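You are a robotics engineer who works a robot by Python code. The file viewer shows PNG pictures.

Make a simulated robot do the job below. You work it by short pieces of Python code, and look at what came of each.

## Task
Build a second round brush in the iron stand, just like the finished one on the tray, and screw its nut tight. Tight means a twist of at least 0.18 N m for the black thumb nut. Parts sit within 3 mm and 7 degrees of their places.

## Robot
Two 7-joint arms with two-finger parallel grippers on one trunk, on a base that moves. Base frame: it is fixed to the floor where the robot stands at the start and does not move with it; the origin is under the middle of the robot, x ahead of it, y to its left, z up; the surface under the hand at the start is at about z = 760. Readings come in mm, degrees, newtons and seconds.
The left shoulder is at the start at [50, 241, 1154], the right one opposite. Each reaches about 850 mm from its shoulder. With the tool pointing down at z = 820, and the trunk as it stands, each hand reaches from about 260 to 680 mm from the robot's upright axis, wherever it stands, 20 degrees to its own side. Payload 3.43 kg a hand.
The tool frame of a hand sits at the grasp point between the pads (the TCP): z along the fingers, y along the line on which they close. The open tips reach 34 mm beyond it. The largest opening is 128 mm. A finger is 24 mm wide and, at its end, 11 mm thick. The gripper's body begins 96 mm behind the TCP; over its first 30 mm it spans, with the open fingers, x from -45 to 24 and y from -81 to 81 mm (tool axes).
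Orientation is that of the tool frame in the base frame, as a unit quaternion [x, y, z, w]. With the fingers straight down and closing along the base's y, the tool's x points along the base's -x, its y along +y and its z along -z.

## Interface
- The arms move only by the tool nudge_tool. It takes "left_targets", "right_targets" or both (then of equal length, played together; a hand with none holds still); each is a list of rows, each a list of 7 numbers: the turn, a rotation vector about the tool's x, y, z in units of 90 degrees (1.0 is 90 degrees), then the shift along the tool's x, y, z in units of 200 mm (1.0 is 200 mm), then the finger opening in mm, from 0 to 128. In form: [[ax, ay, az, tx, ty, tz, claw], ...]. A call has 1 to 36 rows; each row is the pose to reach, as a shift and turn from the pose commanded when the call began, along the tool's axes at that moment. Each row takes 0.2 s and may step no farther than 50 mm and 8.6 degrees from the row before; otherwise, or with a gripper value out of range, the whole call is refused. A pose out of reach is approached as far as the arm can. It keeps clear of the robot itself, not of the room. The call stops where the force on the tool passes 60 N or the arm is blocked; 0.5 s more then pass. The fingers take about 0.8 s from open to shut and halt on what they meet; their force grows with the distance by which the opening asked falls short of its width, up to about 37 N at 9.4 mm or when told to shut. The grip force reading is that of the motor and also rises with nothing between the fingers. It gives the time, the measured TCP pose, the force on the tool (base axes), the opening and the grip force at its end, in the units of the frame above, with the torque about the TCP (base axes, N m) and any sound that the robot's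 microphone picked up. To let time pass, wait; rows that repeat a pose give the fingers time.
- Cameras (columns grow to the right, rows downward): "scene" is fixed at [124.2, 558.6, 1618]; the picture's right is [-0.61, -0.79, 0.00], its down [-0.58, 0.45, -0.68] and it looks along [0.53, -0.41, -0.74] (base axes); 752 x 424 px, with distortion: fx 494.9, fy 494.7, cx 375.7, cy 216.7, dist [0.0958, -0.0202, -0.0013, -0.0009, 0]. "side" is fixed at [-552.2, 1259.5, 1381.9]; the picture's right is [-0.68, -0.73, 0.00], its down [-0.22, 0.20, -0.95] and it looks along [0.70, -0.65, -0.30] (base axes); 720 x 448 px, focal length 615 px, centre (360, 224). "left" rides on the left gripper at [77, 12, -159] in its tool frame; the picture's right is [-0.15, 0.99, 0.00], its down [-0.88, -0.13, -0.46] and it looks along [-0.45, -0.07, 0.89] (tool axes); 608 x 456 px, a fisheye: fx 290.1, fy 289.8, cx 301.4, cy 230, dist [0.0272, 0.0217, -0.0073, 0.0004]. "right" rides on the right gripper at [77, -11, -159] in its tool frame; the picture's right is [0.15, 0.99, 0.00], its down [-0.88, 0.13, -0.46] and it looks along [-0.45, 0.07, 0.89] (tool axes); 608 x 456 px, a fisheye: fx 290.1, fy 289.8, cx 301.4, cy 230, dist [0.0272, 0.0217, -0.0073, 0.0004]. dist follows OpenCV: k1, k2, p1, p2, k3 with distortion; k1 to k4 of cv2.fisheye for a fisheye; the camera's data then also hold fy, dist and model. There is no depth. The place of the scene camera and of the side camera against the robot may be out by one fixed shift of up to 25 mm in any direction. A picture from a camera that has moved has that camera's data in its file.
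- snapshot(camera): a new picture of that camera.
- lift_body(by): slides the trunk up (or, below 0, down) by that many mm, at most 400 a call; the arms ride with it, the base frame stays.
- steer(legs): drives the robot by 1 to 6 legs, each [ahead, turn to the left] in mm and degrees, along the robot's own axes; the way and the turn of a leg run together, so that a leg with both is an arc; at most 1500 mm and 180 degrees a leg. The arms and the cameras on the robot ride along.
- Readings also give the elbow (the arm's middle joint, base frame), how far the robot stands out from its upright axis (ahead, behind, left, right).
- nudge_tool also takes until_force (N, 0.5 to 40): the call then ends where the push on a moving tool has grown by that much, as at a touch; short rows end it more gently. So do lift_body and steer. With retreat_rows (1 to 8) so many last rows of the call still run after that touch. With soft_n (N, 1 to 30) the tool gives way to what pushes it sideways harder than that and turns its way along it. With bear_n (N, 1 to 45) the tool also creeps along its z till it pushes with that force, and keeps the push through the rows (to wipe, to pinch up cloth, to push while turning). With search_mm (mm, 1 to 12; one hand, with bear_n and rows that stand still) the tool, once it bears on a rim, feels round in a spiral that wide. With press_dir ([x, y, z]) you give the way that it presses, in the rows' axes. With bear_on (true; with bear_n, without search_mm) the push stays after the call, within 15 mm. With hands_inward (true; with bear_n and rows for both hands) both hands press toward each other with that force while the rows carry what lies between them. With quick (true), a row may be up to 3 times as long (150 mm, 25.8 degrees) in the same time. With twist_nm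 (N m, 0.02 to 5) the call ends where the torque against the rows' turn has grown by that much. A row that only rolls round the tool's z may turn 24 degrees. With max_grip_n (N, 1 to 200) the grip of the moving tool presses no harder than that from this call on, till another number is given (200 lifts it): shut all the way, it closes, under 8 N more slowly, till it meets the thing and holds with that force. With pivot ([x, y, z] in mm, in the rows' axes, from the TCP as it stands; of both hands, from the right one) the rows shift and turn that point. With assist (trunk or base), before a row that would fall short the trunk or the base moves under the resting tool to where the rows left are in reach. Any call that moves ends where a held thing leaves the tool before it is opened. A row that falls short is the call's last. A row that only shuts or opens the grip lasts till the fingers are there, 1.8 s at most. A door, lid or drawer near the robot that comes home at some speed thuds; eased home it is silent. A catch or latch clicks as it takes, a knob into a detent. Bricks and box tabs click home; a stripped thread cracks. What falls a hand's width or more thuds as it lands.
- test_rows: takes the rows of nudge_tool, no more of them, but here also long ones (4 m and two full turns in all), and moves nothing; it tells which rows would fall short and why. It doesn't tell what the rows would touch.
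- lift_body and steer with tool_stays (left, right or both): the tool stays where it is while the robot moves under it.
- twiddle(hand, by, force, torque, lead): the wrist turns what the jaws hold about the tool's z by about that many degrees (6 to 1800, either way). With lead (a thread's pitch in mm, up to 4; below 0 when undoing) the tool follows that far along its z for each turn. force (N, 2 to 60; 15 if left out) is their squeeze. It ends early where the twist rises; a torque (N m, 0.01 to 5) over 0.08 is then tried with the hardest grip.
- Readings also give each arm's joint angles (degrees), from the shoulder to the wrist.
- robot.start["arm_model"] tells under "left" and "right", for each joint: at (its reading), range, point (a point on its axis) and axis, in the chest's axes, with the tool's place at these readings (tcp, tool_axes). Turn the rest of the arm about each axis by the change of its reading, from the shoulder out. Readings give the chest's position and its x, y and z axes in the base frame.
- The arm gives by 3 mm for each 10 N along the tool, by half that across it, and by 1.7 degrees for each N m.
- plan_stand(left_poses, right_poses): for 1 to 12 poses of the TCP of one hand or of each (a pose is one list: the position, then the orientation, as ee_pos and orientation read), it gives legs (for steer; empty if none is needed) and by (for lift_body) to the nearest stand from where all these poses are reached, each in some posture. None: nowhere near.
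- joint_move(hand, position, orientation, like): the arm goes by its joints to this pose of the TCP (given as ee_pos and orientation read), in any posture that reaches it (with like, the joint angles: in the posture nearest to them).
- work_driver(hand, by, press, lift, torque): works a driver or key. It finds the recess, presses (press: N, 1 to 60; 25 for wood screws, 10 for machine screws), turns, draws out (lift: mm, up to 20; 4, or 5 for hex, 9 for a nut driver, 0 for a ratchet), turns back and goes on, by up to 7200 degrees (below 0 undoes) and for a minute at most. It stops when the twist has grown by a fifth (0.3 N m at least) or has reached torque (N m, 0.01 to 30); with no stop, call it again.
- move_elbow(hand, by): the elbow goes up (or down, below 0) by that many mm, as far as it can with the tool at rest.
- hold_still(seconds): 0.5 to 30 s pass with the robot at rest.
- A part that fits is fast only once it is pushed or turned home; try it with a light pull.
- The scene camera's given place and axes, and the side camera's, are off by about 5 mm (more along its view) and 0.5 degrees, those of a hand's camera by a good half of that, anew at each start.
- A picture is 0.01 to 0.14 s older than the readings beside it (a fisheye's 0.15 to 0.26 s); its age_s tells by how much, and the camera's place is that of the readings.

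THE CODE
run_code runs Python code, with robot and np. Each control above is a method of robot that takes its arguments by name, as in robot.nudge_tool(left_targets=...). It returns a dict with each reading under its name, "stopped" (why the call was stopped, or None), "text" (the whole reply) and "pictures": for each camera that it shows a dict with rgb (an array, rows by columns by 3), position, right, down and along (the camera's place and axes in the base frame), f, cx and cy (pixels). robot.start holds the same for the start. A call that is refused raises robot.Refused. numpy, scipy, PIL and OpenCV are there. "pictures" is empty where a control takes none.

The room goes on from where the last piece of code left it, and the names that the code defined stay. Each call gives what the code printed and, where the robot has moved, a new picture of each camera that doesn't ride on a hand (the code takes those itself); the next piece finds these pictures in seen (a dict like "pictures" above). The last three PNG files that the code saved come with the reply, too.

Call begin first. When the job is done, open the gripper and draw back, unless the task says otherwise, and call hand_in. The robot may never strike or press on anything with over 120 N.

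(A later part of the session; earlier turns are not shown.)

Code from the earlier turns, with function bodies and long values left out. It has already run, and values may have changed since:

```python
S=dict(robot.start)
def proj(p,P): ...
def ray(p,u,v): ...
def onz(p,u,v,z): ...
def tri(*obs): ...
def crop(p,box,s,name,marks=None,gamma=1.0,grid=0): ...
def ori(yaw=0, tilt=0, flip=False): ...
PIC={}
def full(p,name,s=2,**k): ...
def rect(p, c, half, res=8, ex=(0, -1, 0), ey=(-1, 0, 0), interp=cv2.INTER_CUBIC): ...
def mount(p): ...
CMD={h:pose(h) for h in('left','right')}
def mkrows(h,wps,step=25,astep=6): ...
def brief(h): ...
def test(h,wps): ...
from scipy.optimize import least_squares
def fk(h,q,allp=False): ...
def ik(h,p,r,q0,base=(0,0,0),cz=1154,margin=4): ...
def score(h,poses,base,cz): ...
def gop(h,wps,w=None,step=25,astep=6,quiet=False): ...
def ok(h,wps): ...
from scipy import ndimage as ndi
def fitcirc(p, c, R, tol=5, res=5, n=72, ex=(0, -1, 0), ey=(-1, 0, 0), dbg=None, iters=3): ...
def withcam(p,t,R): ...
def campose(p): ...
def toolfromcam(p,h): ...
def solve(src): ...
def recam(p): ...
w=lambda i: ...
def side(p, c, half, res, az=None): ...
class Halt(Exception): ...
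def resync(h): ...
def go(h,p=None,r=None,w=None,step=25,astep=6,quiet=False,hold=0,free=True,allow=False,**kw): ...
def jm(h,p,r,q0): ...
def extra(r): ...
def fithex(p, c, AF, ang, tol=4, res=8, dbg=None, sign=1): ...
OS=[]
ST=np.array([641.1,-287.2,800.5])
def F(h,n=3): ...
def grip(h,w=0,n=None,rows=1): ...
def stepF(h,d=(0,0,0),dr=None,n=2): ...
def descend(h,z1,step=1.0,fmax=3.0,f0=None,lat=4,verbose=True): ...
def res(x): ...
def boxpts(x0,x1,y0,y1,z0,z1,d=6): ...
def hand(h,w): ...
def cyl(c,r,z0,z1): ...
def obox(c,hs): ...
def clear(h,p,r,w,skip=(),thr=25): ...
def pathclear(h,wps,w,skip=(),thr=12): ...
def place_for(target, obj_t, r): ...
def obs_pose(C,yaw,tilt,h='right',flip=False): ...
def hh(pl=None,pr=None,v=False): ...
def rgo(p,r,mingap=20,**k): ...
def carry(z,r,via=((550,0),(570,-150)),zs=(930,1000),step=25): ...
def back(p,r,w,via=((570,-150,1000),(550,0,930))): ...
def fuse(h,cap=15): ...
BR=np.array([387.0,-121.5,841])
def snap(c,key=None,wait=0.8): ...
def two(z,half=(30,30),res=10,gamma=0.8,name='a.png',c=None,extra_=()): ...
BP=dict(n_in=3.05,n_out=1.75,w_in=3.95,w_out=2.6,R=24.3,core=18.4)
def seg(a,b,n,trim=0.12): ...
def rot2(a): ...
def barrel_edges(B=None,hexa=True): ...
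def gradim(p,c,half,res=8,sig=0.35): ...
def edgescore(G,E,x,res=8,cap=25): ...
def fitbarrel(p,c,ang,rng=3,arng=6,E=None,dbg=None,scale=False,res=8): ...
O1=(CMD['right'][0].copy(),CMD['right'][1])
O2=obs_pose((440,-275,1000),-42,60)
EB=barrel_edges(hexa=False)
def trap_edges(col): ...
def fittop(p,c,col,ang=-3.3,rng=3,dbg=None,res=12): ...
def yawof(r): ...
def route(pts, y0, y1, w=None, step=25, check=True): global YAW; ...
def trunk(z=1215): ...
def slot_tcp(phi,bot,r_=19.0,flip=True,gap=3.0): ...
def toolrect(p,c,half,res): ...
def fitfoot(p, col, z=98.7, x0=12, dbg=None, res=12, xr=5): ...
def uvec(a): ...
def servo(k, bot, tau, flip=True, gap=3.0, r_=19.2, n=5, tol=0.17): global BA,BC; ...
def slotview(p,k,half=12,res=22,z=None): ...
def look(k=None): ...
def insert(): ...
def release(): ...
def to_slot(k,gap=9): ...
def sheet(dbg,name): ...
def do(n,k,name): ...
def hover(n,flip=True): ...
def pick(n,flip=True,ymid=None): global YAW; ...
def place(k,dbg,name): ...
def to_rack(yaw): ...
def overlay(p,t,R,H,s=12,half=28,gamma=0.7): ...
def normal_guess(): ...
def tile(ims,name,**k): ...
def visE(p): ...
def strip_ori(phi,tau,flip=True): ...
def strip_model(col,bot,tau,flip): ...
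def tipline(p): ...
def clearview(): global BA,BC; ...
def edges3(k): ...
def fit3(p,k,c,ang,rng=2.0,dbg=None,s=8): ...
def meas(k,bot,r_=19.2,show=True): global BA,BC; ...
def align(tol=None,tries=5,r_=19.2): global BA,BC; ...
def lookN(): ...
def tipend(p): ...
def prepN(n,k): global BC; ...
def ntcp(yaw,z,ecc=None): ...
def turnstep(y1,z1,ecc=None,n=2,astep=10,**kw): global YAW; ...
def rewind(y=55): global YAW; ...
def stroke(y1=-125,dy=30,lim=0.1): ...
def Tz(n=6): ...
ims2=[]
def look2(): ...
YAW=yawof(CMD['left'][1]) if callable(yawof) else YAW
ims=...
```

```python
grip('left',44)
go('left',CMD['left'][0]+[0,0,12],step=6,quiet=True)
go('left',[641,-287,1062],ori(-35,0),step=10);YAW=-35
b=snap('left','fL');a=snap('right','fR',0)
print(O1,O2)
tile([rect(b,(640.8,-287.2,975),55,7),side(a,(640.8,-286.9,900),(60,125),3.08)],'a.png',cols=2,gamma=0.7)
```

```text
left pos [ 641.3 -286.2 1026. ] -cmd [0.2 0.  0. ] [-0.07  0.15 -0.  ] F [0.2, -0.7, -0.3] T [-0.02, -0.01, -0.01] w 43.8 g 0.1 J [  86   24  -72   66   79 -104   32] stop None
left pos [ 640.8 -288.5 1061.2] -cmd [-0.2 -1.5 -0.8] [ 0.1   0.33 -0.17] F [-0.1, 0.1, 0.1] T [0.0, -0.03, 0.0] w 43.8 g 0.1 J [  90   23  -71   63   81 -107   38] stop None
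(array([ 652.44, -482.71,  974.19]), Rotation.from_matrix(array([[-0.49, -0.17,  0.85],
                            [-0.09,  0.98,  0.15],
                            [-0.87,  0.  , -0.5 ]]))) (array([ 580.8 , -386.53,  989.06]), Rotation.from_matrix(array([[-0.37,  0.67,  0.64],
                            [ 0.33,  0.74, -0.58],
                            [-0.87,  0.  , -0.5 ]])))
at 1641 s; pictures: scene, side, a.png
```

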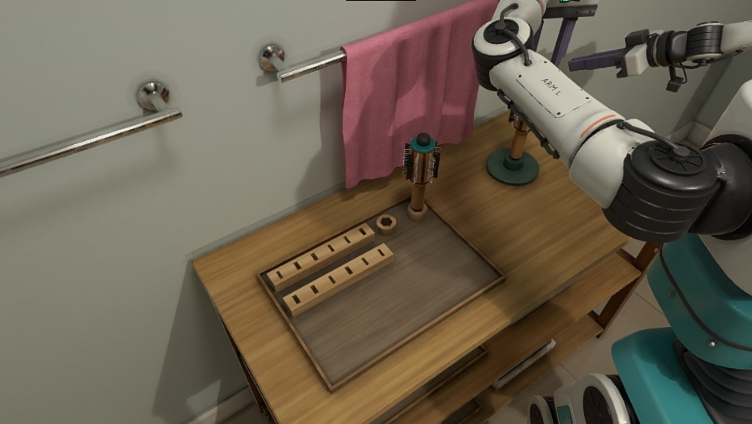

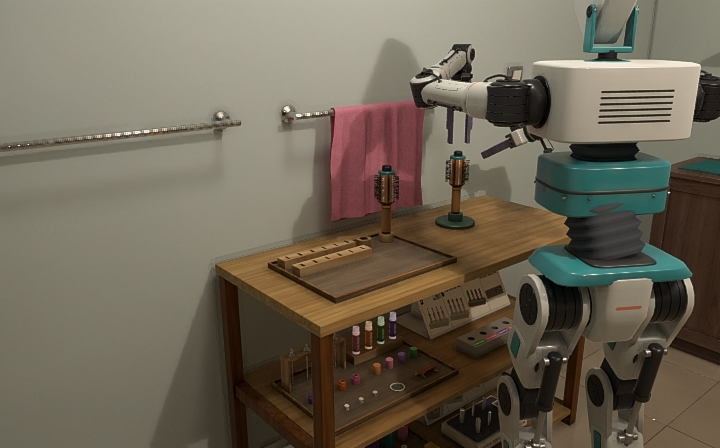

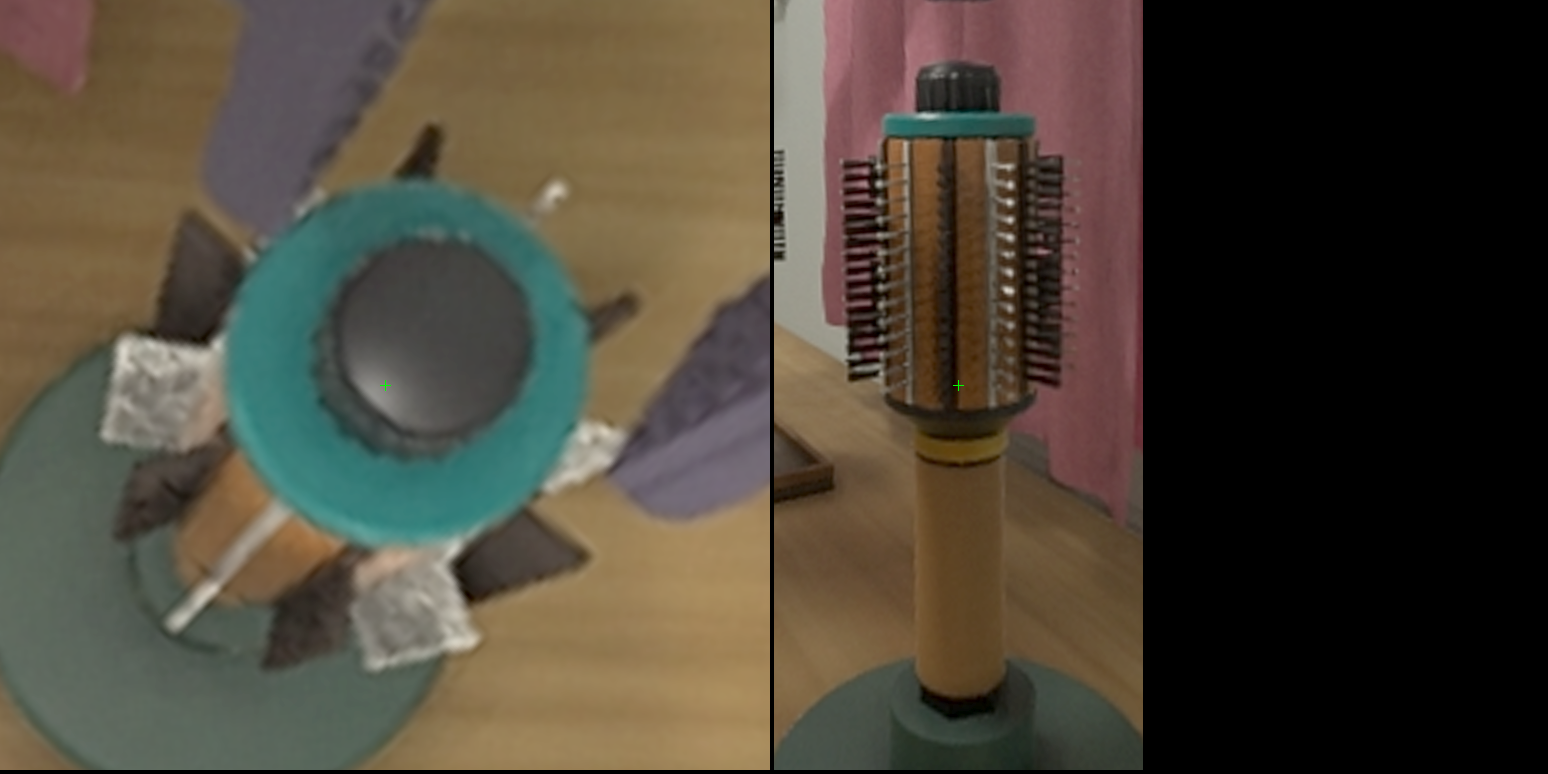

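```python
ims=[rect(PIC['s2'],(641.1,-287.2,800),28,10),rect(PIC['s3'],(641.1,-287.2,800),28,10),rect(PIC['q0'],(641.1,-287.2,800),28,10),rect(PIC['q1'],(641.1,-287.2,800),28,10),rect(PIC['o0'],(641.1,-287.2,800),28,10),rect(PIC['fR'],(641.1,-287.2,800),28,10)]
tile(ims,'a.png',cols=3,gamma=0.55)
full(PIC['p7'],'b.png')
print(OS if 'OS' in globals() else '', ST)
```

```text
[ 0.33,  0.95,  0.01],
                            [ 0.  ,  0.01, -1.  ]]))), 'cmd': (array([ 609.85, -260.05,  900.02]), Rotation.from_matrix(array([[-0.95,  0.33, -0.  ],
                            [ 0.33,  0.95,  0.  ],
                            [ 0.  ,  0.  , -1.  ]]))), 'hand': 'left', 'J': array([ 83.6,  31.8, -91.9,  79.3,  85.6, -84.1,  63.2]), 'w': 127.8, 'raw': (array([ 538.5, -226.3, 1059.7]), Rotation.from_matrix(array([[ 0.46,  0.79,  0.41],
                            [ 0.89, -0.41, -0.2 ],
                            [ 0.01,  0.45, -0.89]])))}, array([294.32, 220.03])), ({'position': array([ 619.94, -263.88, 1036.46]), 'right': array([ 0.47,  0.88, -0.  ]), 'down': array([ 0.79, -0.42,  0.46]), 'along': array([ 0.4 , -0.21, -0.89]), 'f': 290.1, 'cx': 301.4, 'cy': 230.0, 'fy': 289.8, 'dist': array([ 0.03,  0.02, -0.01,  0.  ]), 'model': 'fisheye', 'age_s': 0.174, 'rgb': array([[[0, 1, 0],
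        [0, 0, 0],
        [0, 0, 0],
        ...,
        [0, 1, 1],
        [1, 1, 2],
        [0, 0, 2]],

       [[0, 0, 0],
        [0, 0, 0],
        [0, 0, 0],
        ...,
        [0, 0, 0],
        [0, 1, 1],
        [0, 0, 1]],

       [[1, 2, 2],
        [0, 0, 0],
        [1, 1, 1],
        ...,
        [0, 0, 0],
        [0, 0, 0],
        [0, 0, 0]],

       ...,

       [[0, 0, 0],
        [1, 0, 1],
        [0, 0, 0],
        ...,
        [1, 1, 1],
        [0, 0, 1],
        [0, 0, 0]],

       [[1, 0, 0],
        [1, 0, 0],
        [2, 2, 2],
        ...,
        [0, 0, 1],
        [0, 0, 0],
        [1, 1, 2]],

       [[0, 0, 0],
        [1, 0, 1],
        [1, 0, 1],
        ...,
        [0, 0, 0],
        [1, 0, 1],
        [0, 0, 0]]], shape=(456, 608, 3), dtype=uint8), 'tool': (array([ 690.3, -301.3,  881.5]), Rotation.from_matrix(array([[-0.94,  0.33,  0.  ],
                            [ 0.33,  0.94,  0.  ],
                            [ 0.  ,  0.  , -1.  ]]))), 'cmd': (array([ 690.02, -300.11,  880.12]), Rotation.from_matrix(array([[-0.95,  0.33,  0.  ],
                            [ 0.33,  0.95,  0.  ],
                            [ 0.  ,  0.  , -1.  ]]))), 'hand': 'left', 'J': array([ 82.7,  15.8, -92.9,  41.6,  88.9, -81.5,  41.4]), 'w': 127.8, 'raw': (array([ 620.1, -265.1, 1039.6]), Rotation.from_matrix(array([[ 0.46,  0.79,  0.4 ],
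                            [ 0.89, -0.41, -0.21],
                            [-0.  ,  0.45, -0.89]])))}, array([290.16, 129.24])), ({'position': array([ 636.38, -231.09, 1036.34]), 'right': array([ 1.  ,  0.04, -0.  ]), 'down': array([ 0.03, -0.89,  0.46]), 'along': array([ 0.02, -0.46, -0.89]), 'f': 290.1, 'cx': 301.4, 'cy': 230.0, 'fy': 289.8, 'dist': array([ 0.03,  0.02, -0.01,  0.  ]), 'model': 'fisheye', 'age_s': 0.198, 'rgb': array([[[0, 0, 1],
        [0, 0, 0],
        [0, 0, 0],
        ...,
        [1, 2, 2],
        [1, 1, 1],
        [0, 0, 0]],

       [[0, 0, 0],
        [0, 0, 1],
        [0, 0, 0],
        ...,
        [0, 1, 1],
        [1, 1, 1],
        [1, 1, 0]],

       [[0, 0, 0],
        [1, 1, 1],
        [0, 0, 0],
        ...,
        [0, 0, 0],
        [1, 1, 0],
        [0, 1, 0]],

       ...,

       [[0, 0, 0],
        [0, 0, 1],
        [0, 0, 1],
        ...,
        [0, 0, 0],
        [0, 0, 0],
        [0, 0, 0]],

       [[0, 0, 0],
        [0, 0, 0],
        [0, 0, 0],
        ...,
        [0, 0, 0],
        [0, 0, 0],
        [0, 0, 0]],

       [[0, 0, 1],
        [0, 0, 0],
        [1, 1, 1],
        ...,
        [0, 0, 0],
        [0, 0, 0],
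        [0, 0, 1]]], shape=(456, 608, 3), dtype=uint8), 'tool': (array([ 641.8, -308.6,  880. ]), Rotation.from_matrix(array([[-0.19,  0.98,  0.01],
                            [ 0.98,  0.19,  0.  ],
                            [-0.  ,  0.01, -1.  ]]))), 'cmd': (array([ 640.14, -309.89,  880.  ]), Rotation.from_matrix(array([[-0.19,  0.98,  0.  ],
                            [ 0.98,  0.19,  0.  ],
                            [-0.  ,  0.  , -1.  ]]))), 'hand': 'left', 'J': array([ 82.9,  20. , -93.3,  58.3,  87. , -81.5,  -5.8]), 'w': 127.8, 'raw': (array([ 636.9, -230.9, 1039. ]), Rotation.from_matrix(array([[ 1.  ,  0.04,  0.03],
                            [ 0.05, -0.89, -0.46],
                            [ 0.  ,  0.46, -0.89]])))}, array([303.84, 161.43])), ({'position': array([ 583.74, -322.57, 1036.34]), 'right': array([-0.53,  0.85, -0.  ]), 'down': array([0.75, 0.47, 0.46]), 'along': array([ 0.39,  0.24, -0.89]), 'f': 290.1, 'cx': 301.4, 'cy': 230.0, 'fy': 289.8, 'dist': array([ 0.03,  0.02, -0.01,  0.  ]), 'model': 'fisheye', 'age_s': 0.179, 'rgb': array([[[0, 0, 0],
        [0, 0, 0],
        [0, 0, 0],
        ...,
        [0, 0, 1],
        [0, 0, 0],
        [0, 0, 0]],

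       [[1, 1, 1],
        [0, 0, 0],
        [0, 1, 0],
        ...,
        [0, 0, 0],
        [0, 1, 1],
        [0, 0, 0]],

       [[0, 0, 0],
        [1, 1, 0],
        [0, 0, 0],
        ...,
        [0, 1, 0],
        [0, 0, 0],
        [0, 0, 0]],

       ...,

       [[0, 0, 0],
        [0, 0, 0],
        [0, 0, 0],
        ...,
        [0, 0, 0],
        [0, 0, 0],
        [0, 0, 0]],

       [[1, 1, 1],
        [0, 0, 0],
        [0, 0, 0],
        ...,
        [0, 0, 1],
        [0, 0, 1],
        [0, 0, 0]],

       [[0, 0, 0],
        [0, 0, 0],
        [0, 0, 0],
        ...,
        [0, 0, 1],
        [0, 0, 1],
        [0, 0, 1]]], shape=(456, 608, 3), dtype=uint8), 'tool': (array([ 652.2, -279.8,  880. ]), Rotation.from_matrix(array([[-0.76, -0.66,  0.  ],
                            [-0.66,  0.76,  0.  ],
                            [-0.  ,  0.  , -1.  ]]))), 'cmd': (array([ 650.16, -279.99,  880.  ]), Rotation.from_matrix(array([[-0.75, -0.66,  0.  ],
                            [-0.66,  0.75,  0.  ],
                            [-0.  ,  0.  , -1.  ]]))), 'hand': 'left', 'J': array([ 81.3,  25.5, -90.8,  63.1,  84.8, -82.3, 113.3]), 'w': 127.8, 'raw': (array([ 584.2, -321.9, 1038.8]), Rotation.from_matrix(array([[-0.54,  0.75,  0.39],
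                            [ 0.84,  0.48,  0.24],
                            [-0.  ,  0.46, -0.89]])))}, array([300.75, 172.56])), ({'position': array([ 481.24, -219.87,  925.7 ]), 'right': array([0.41, 0.9 , 0.13]), 'down': array([ 0.08, -0.17,  0.98]), 'along': array([ 0.91, -0.39, -0.14]), 'f': 290.1, 'cx': 301.4, 'cy': 230.0, 'fy': 289.8, 'dist': array([ 0.03,  0.02, -0.01,  0.  ]), 'model': 'fisheye', 'age_s': 0.191, 'rgb': array([[[1, 0, 0],
        [2, 0, 1],
        [0, 0, 1],
        ...,
        [0, 0, 0],
        [0, 0, 1],
        [0, 0, 2]],

       [[0, 0, 0],
        [0, 0, 0],
        [0, 0, 0],
        ...,
        [0, 0, 0],
        [1, 0, 1],
        [0, 0, 1]],

       [[1, 1, 1],
        [0, 0, 0],
        [1, 0, 0],
        ...,
        [0, 0, 0],
        [0, 0, 0],
        [0, 0, 0]],

       ...,

       [[0, 0, 1],
        [1, 1, 2],
        [1, 1, 2],
        ...,
        [0, 0, 0],
        [1, 0, 0],
        [0, 0, 0]],

       [[0, 0, 1],
        [0, 0, 0],
        [0, 0, 0],
        ...,
        [0, 0, 0],
        [0, 0, 0],
        [0, 0, 0]],

       [[0, 0, 0],
        [0, 1, 1],
        [1, 1, 1],
        ...,
        [1, 0, 1],
        [0, 0, 0],
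        [0, 0, 0]]], shape=(456, 608, 3), dtype=uint8), 'tool': (array([ 640.3, -285.7,  899.5]), Rotation.from_matrix(array([[-0.54,  0.32,  0.77],
                            [ 0.18,  0.95, -0.27],
                            [-0.82, -0.  , -0.57]]))), 'cmd': (array([ 640.95, -286.91,  899.97]), Rotation.from_matrix(array([[-0.54,  0.33,  0.77],
                            [ 0.19,  0.95, -0.27],
                            [-0.82, -0.  , -0.57]]))), 'hand': 'left', 'J': array([  89.6,   29.5, -121. ,  107. ,   23.3,  -77.7,  117.7]), 'w': 127.8, 'raw': (array([ 479. , -219.6,  927.8]), Rotation.from_matrix(array([[ 0.4 ,  0.09,  0.91],
                            [ 0.91, -0.17, -0.38],
                            [ 0.12,  0.98, -0.14]])))}, array([284.3 ,  90.94]))] [ 641.1 -287.2  800.5]
at 1641 s; pictures: a.png, b.png
```

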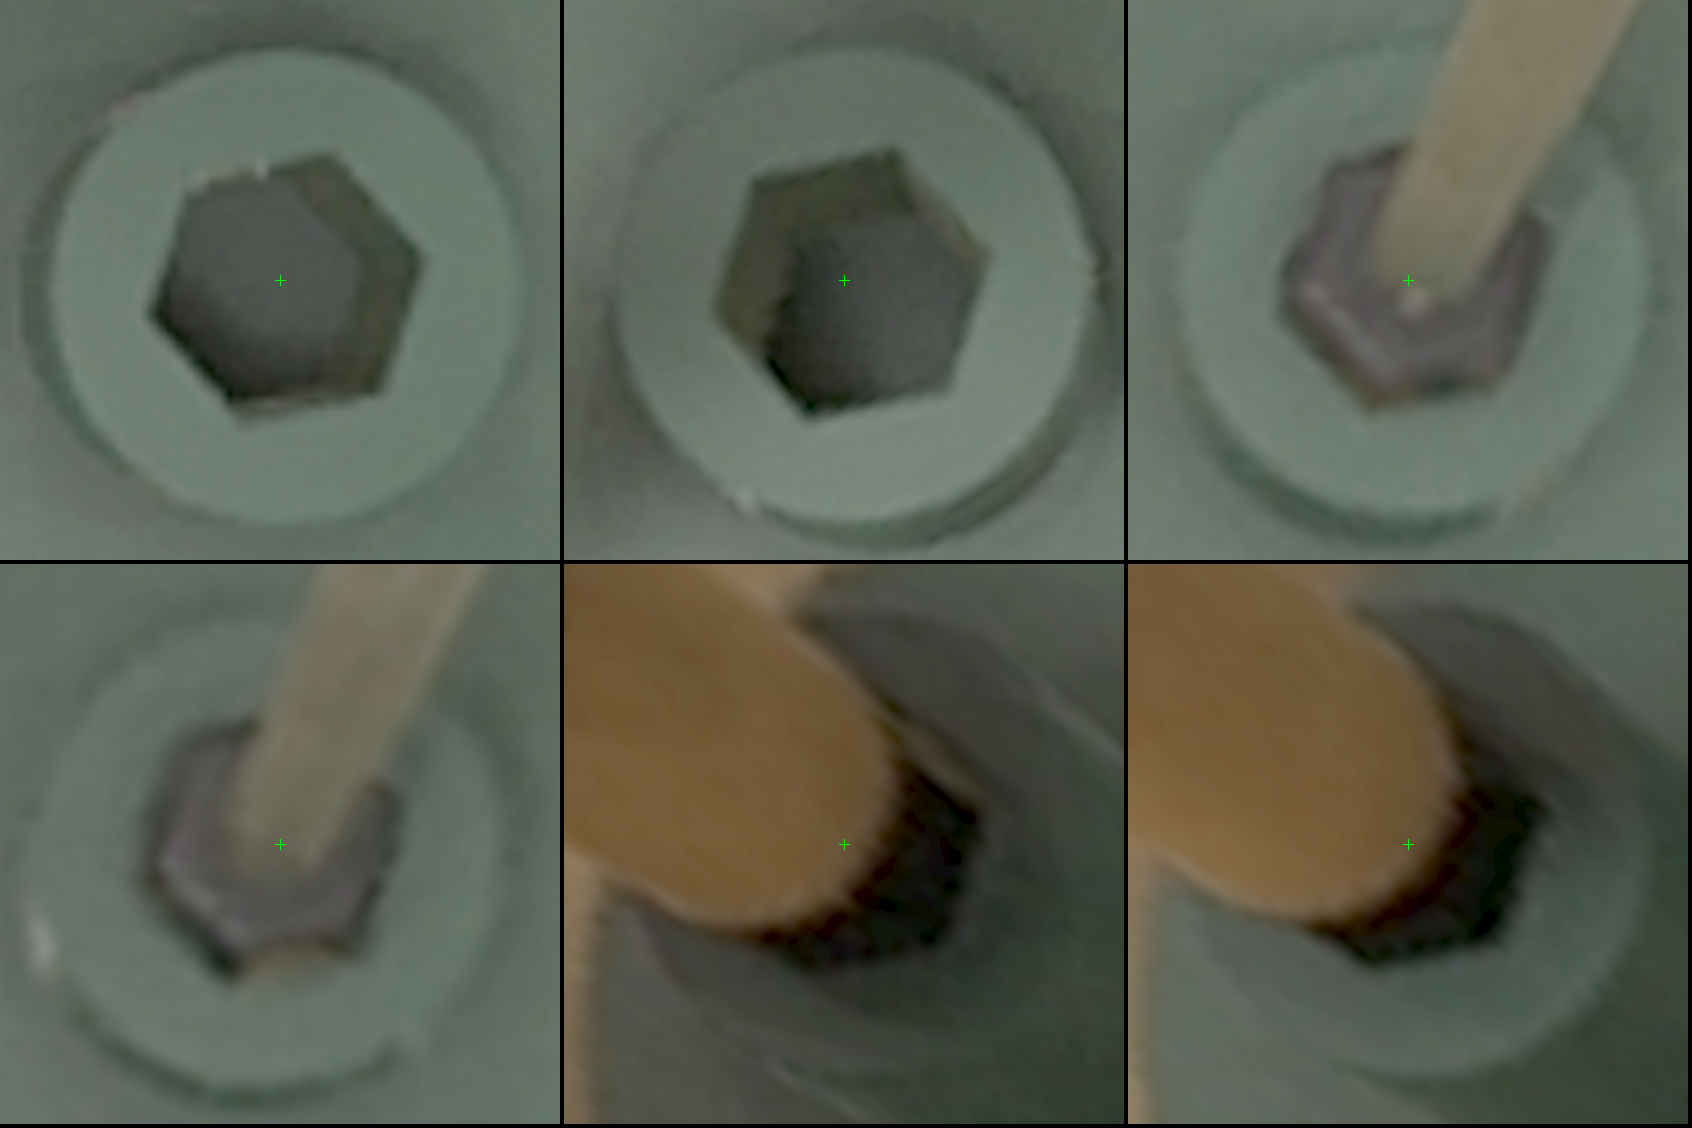

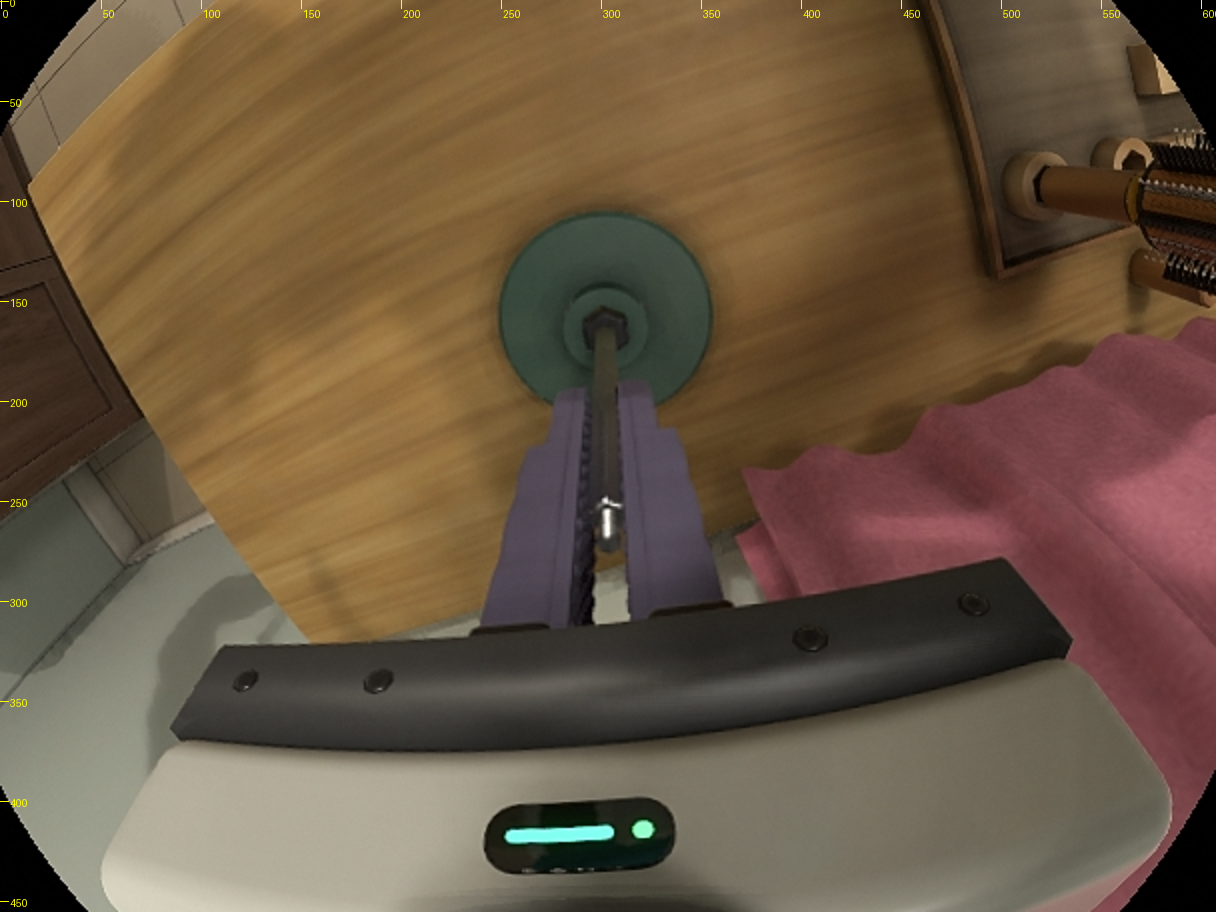

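```python
ims=[rect(PIC[k],BR,12,22) for k in ('k0','k1','k2','k3')]
ims+= [rect(PIC['g3'],(PIC['g3']['position'][0],PIC['g3']['position'][1]-80,800),40,6.6), rect(PIC['oC'],(640.8,-287.2,980),12,22)]
tile(ims,'a.png',cols=3,gamma=0.7)
full(PIC['k0'],'b.png');full(PIC['b3'],'c.png')
```

```text
at 1641 s; pictures: a.png, b.png, c.png
```

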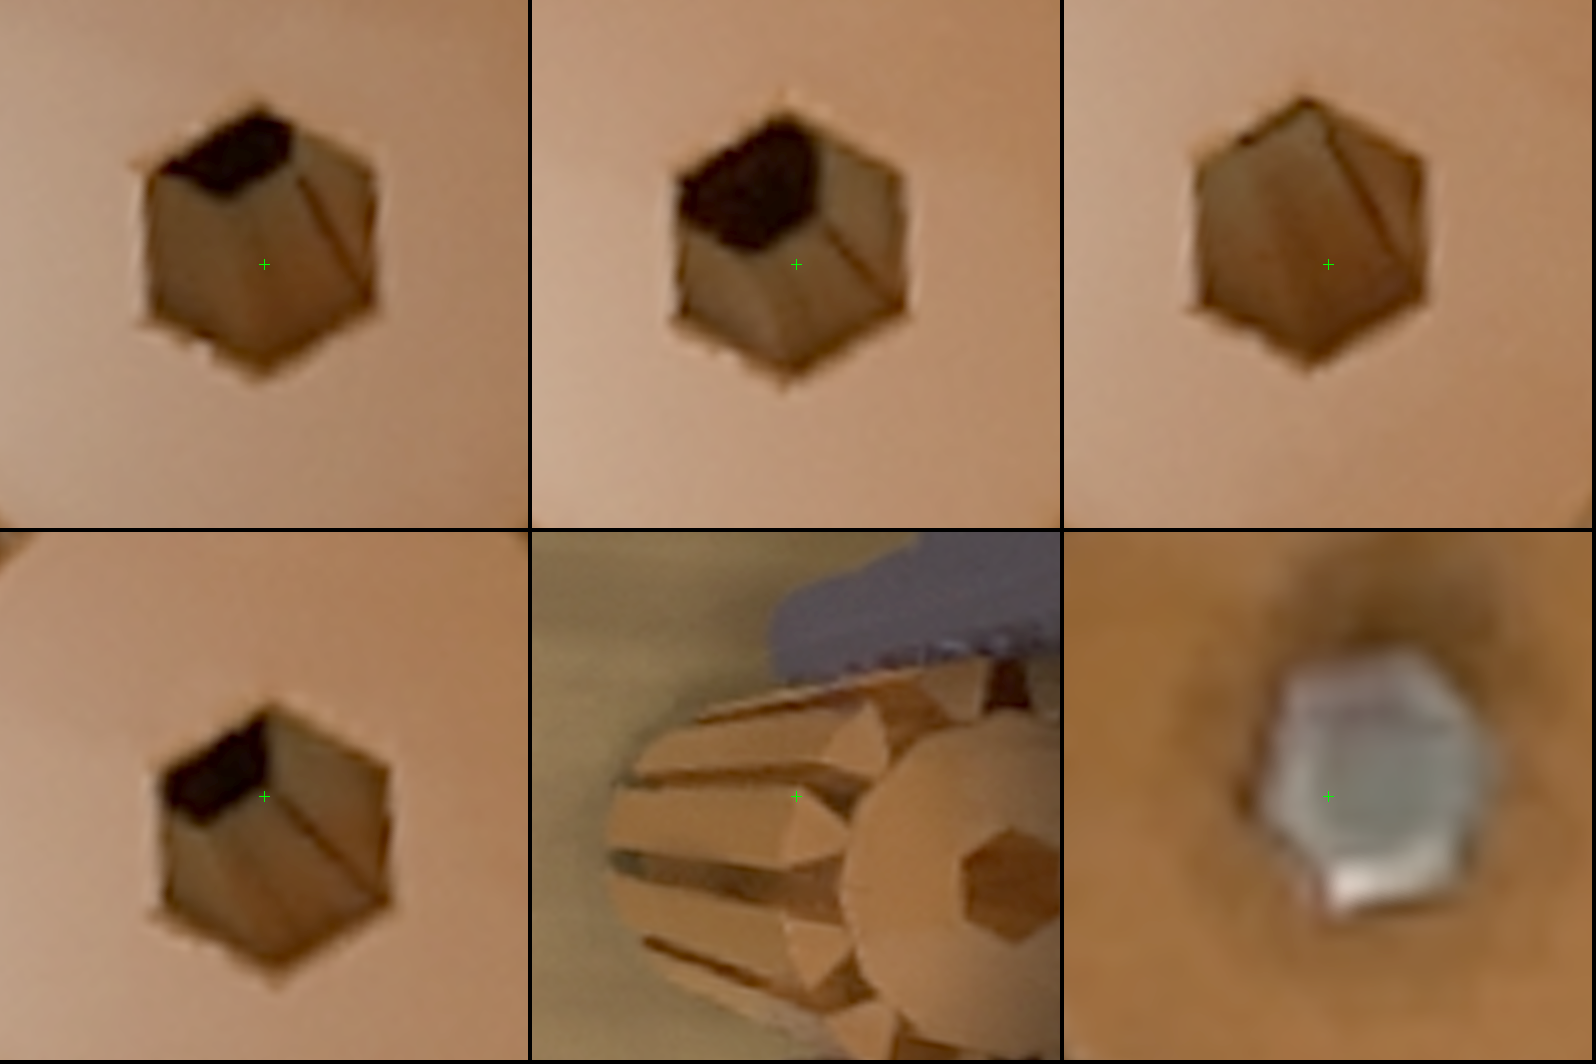

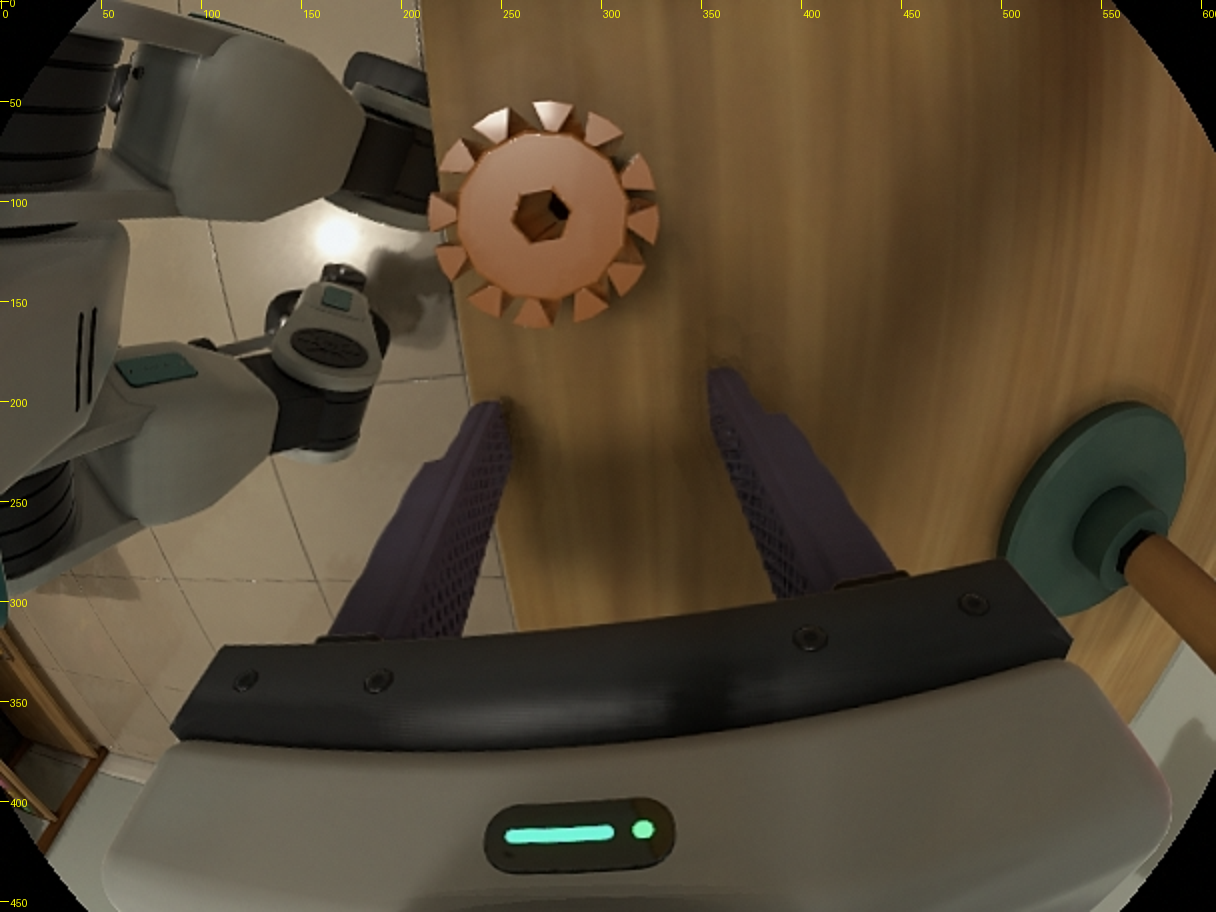

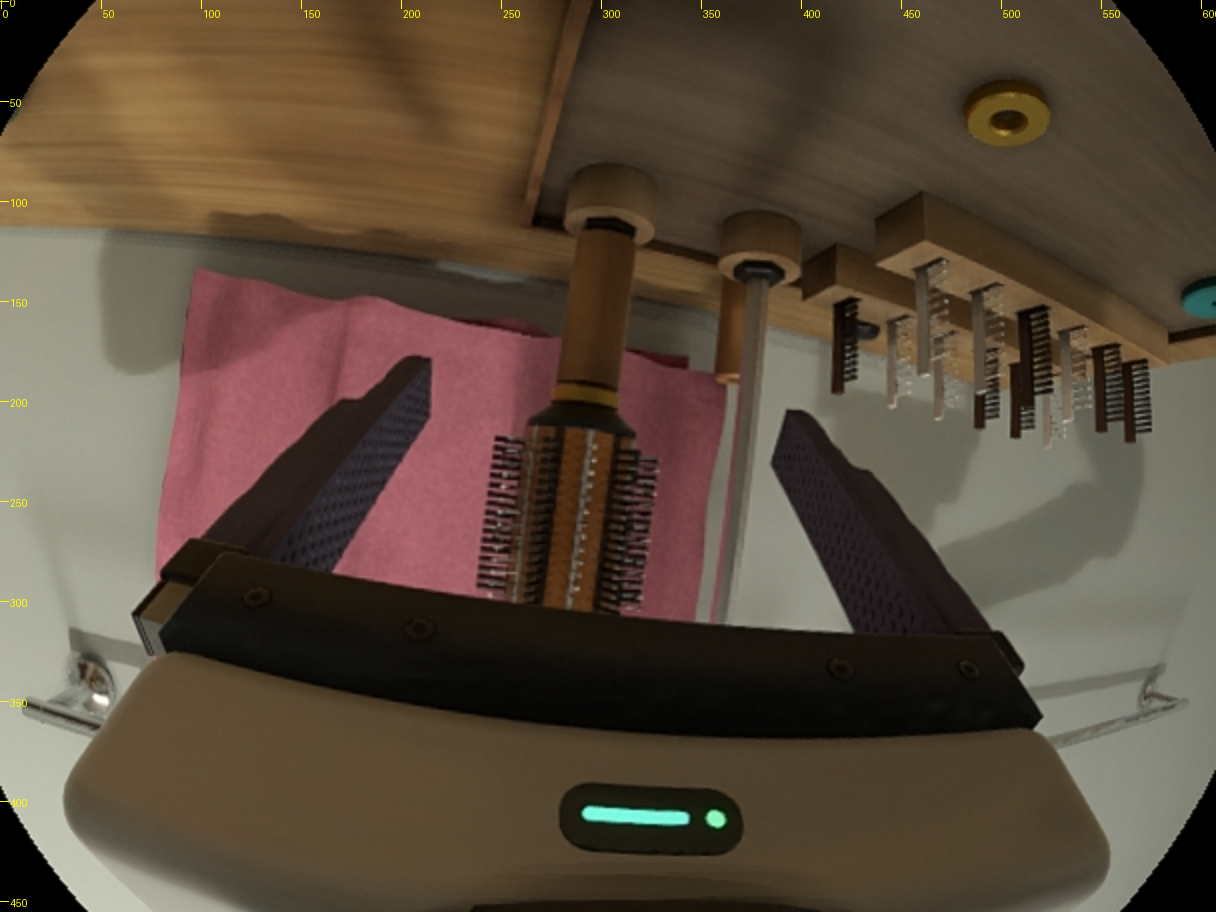

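```python
def bang(a,show=None):
    # azimuth of the black strip that faces the right camera -> azimuth of the white strips (mod 60)
    c=np.array([640.8,-286.9]);res=10
    im=side(a,(c[0],c[1],984.3),(35,1.5),res).astype(float).mean(0);u=(np.arange(len(im))-(len(im)-1)/2)/res
    teal=ndi.gaussian_filter1d(im[:,1]-im[:,0],2);g=np.gradient(teal)
    ul=u[np.argmax(np.where(u<-20,g,-9))];ur=u[np.argmin(np.where(u>20,g,9))];uc=(ul+ur)/2
    pr=side(a,(c[0],c[1],976.8),(35,1.6),res).astype(float).mean(0)
    s=ndi.gaussian_filter1d(pr[:,0],8);m=(np.abs(u-uc)<14.5)
    i=np.argmin(np.where(m,s,999));w_=np.clip((s[i]+18)-s,0,None)*(np.abs(u-u[i])<4);ud=(u*w_).sum()/w_.sum()
    d=c-a['position'][:2];D=np.hypot(*d);az=np.degrees(np.arctan2(d[1],d[0]))
    R_=24.5;th=0
    for _ in range(5): th=np.arcsin((ud-uc)*(D-R_*np.cos(th))/D/R_)
    return round(az+180+np.degrees(th)-270,1),round(uc,2),round(ur-ul,1)
for k in ('sR','nR','nR5','nR7','beforeTight','nRk','fR'): print(k,bang(PIC[k]))
go('left',ntcp(0,1030),ori(-70,0),w=62,step=10,quiet=True);YAW=-70
f0=F('left');f=descend('left',1015.2,step=2.5,fmax=2.5,f0=f0)
a=snap('right','uR');print(bang(a))
tile([side(a,(640.8,-286.9,985),(45,25),12)],'a.png',cols=1,gamma=0.7)
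```

```text
sR (np.float64(-17.2), np.float64(-1.1), np.float64(50.5))
nR (np.float64(-16.9), np.float64(-1.1), np.float64(50.5))
nR5 (np.float64(-21.7), np.float64(-0.65), np.float64(49.8))
nR7 (np.float64(-22.4), np.float64(-0.7), np.float64(49.7))
beforeTight (np.float64(-21.8), np.float64(-1.5), np.float64(49.7))
nRk (np.float64(-42.5), np.float64(0.25), np.float64(49.8))
fR (np.float64(-41.4), np.float64(0.3), np.float64(49.7))
[[1027.2, 0.8, -0.3, 0.4], [1024.7, -0.0, 0.1, -0.2], [1022.2, -1.0, -0.6, 0.2], [1019.7, -1.1, 0.6, 0.2], [1017.2, -0.7, -0.6, 0.2], [1015.2, -0.7, 0.1, 0.0]]
(np.float64(-38.2), np.float64(-1.85), np.float64(65.6))
at 1648 s; pictures: scene, side, a.png
```

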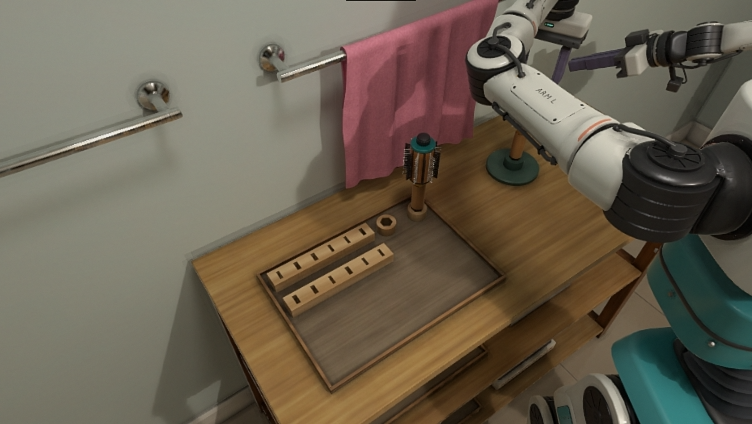

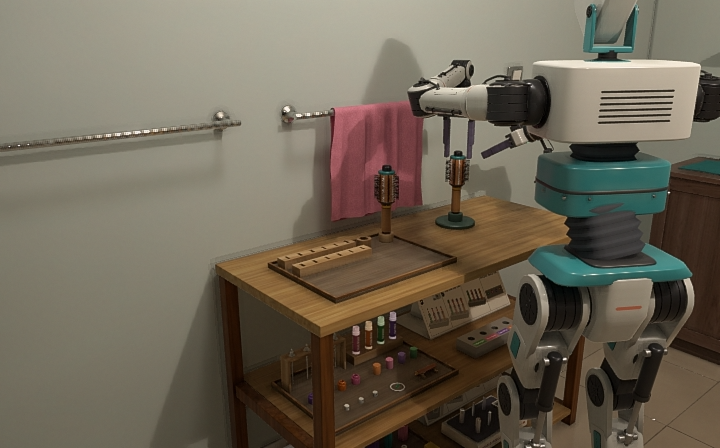

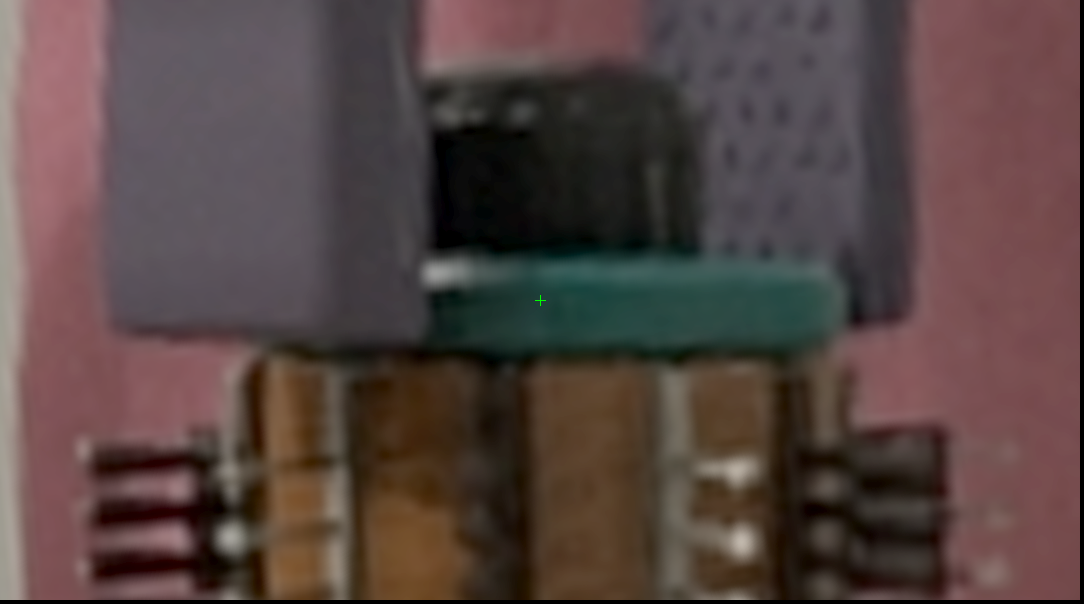

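```python
AX=np.array([641.3,-287.2])
go('left',ntcp(0,1014.4),ori(-52,0),step=3,quiet=True);YAW=-52
print(F('left')-f0)
grip('left',0,n=25)
a=snap('right','uR');print('start',bang(a),Tz(3))
ims=[side(a,(640.8,-286.9,980),(45,18),9)]
for k in range(8):
    f,r=turnstep(YAW+2,CMD['left'][0][2],astep=2,n=1)
    a=snap('right','uR',0);print('   ',bang(a))
    if abs(r['left_ft_torque'][2])>0.2: break
ims.append(side(a,(640.8,-286.9,980),(45,18),9))
tile(ims,'a.png',cols=2,gamma=0.7)
```

```text
[-0.28  0.01  0.26]
left pos [ 642.  -286.3 1015.4] -cmd [0.7 0.9 1. ] [0.15 0.05 0.05] F [-0.7, 0.1, -0.8] T [0.0, 0.01, 0.03] w 48.6 g 20.6 J [  86   24  -74   65   81 -102   22] stop None
start (np.float64(-42.6), np.float64(-0.05), np.float64(50.6)) (array([-0.01,  0.03,  0.01]), array([0.02, 0.  , 0.02]), array([-0.2,  0. ,  0.4]))
yaw -50 z 1014.4 F [-0.4  0.1  0.6] T [0.03, 0.0, 0.01] w 48.6
    (np.float64(-41.1), np.float64(-0.05), np.float64(50.6))
yaw -48 z 1014.4 F [-0.3  1.6  0.2] T [0.13, -0.09, -0.03] w 48.6
    (np.float64(-39.1), np.float64(-0.15), np.float64(50.6))
yaw -46 z 1014.4 F [ 0.1 -0.5 -0.5] T [0.0, 0.0, 0.03] w 48.6
    (np.float64(-38.3), np.float64(0.35), np.float64(49.8))
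yaw -44 z 1014.4 F [-0.  -0.1  1. ] T [0.0, -0.01, 0.01] w 48.6
    (np.float64(-35.5), np.float64(0.35), np.float64(49.8))
yaw -42 z 1014.4 F [-0.9  0.2 -2.4] T [-0.04, -0.02, -0.07] w 48.6
    (np.float64(-33.0), np.float64(0.35), np.float64(49.8))
yaw -40 z 1014.4 F [-0.6  0.3 -1.4] T [-0.01, -0.03, -0.31] w 48.6
    (np.float64(-31.4), np.float64(-0.55), np.float64(49.6))
at 1656 s; pictures: scene, side, a.png
```

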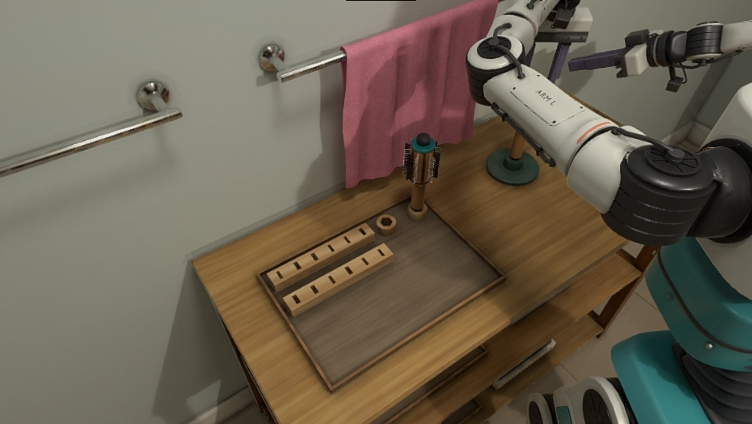

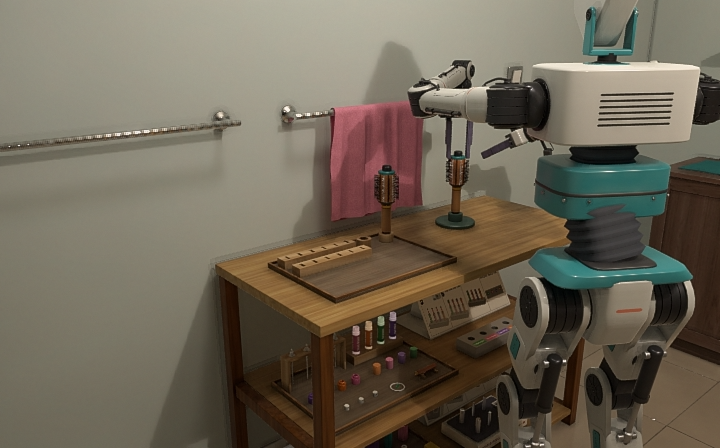

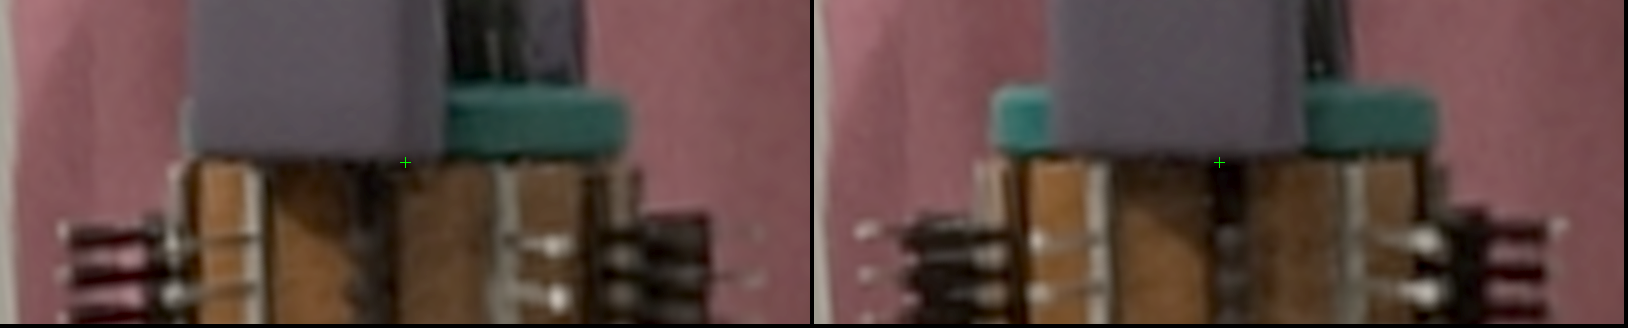

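```python
def sang(a,dbg=None):
    c=np.array([641.1,-287.2,800.5]);res=10
    im=rect(a,c,20,res);f=ndi.gaussian_filter(im[...,1].astype(np.float32),3);m=(im.shape[0]-1)/2
    pts=[]
    for ph in np.arange(175,296,2.5):
        rr=np.arange(9.5,17,0.05);u=np.array([np.cos(np.radians(ph)),np.sin(np.radians(ph))]);P=np.outer(rr,u)
        pr=ndi.map_coordinates(f,[m-P[:,0]*res,m-P[:,1]*res],order=1);g=ndi.gaussian_filter1d(pr,5,order=1);pts.append(P[g.argmax()])
    pts=np.array(pts)
    def rs(x):
        q=pts-x[:2];aa=np.radians(x[2]+30+60*np.arange(6));return np.r_[(q@np.array([np.cos(aa),np.sin(aa)])).max(1)-12.0]
    s=least_squares(rs,[0,0,-18],loss='cauchy',f_scale=0.25)
    return np.round(s.x,1).tolist()
for k in ('o0','sR','nR7','beforeTight','nRk','fR','uR'): print(k,sang(PIC[k]))
print(Tz(3))
for k in range(5):
    f,r=turnstep(YAW+1.5,CMD['left'][0][2],astep=0.75,n=1)
    a=snap('right','uR',0.5);m=Tz(2);print('   barrel',bang(a)[0],'socket',sang(a),'rest',m[0][2])
    if abs(r['left_ft_torque'][2])>0.6: break
tile([side(a,(640.8,-286.9,980),(45,18),9),rect(a,(641.1,-287.2,800.5),(28,16.2),10)],'a.png',cols=2,gamma=0.6)
```

```text
o0 [-0.6, -1.4, -18.2]
sR [-0.2, -1.0, -17.7]
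nR7 [-0.1, -0.9, -17.1]
beforeTight [0.0, -0.9, -17.5]
nRk [-0.1, -0.9, -17.6]
fR [-0.2, -0.9, -16.0]
uR [-0.2, -0.6, -17.2]
(array([-0.02, -0.05, -0.12]), array([-0.12, -0.1 , -0.14]), array([-0.6, -0.4, -0.2]))
yaw -38.5 z 1014.4 F [ 1.7  0.4 -0.4] T [0.08, -0.08, -0.17] w 48.6
   barrel -29.4 socket [-0.2, -0.7, -16.0] rest -0.04
yaw -37.0 z 1014.4 F [ 0.8  0.8 -0.4] T [0.12, -0.08, -0.24] w 48.6
   barrel -27.6 socket [-0.2, -0.8, -16.3] rest -0.085
yaw -35.5 z 1014.4 F [-0.6  0.3  0.4] T [-0.01, -0.02, -0.23] w 48.6
   barrel -26.2 socket [-0.1, -0.6, -16.5] rest -0.05
yaw -34.0 z 1014.4 F [-0.3 -0.2  0.2] T [0.02, 0.0, -0.22] w 48.6
   barrel -24.9 socket [-0.1, -0.6, -17.0] rest -0.08
yaw -32.5 z 1014.4 F [-0.2 -0.   0. ] T [0.0, 0.0, -0.24] w 48.6
   barrel -23.9 socket [-0.2, -0.8, -17.0] rest -0.105
at 1666 s; pictures: scene, side, a.png
```

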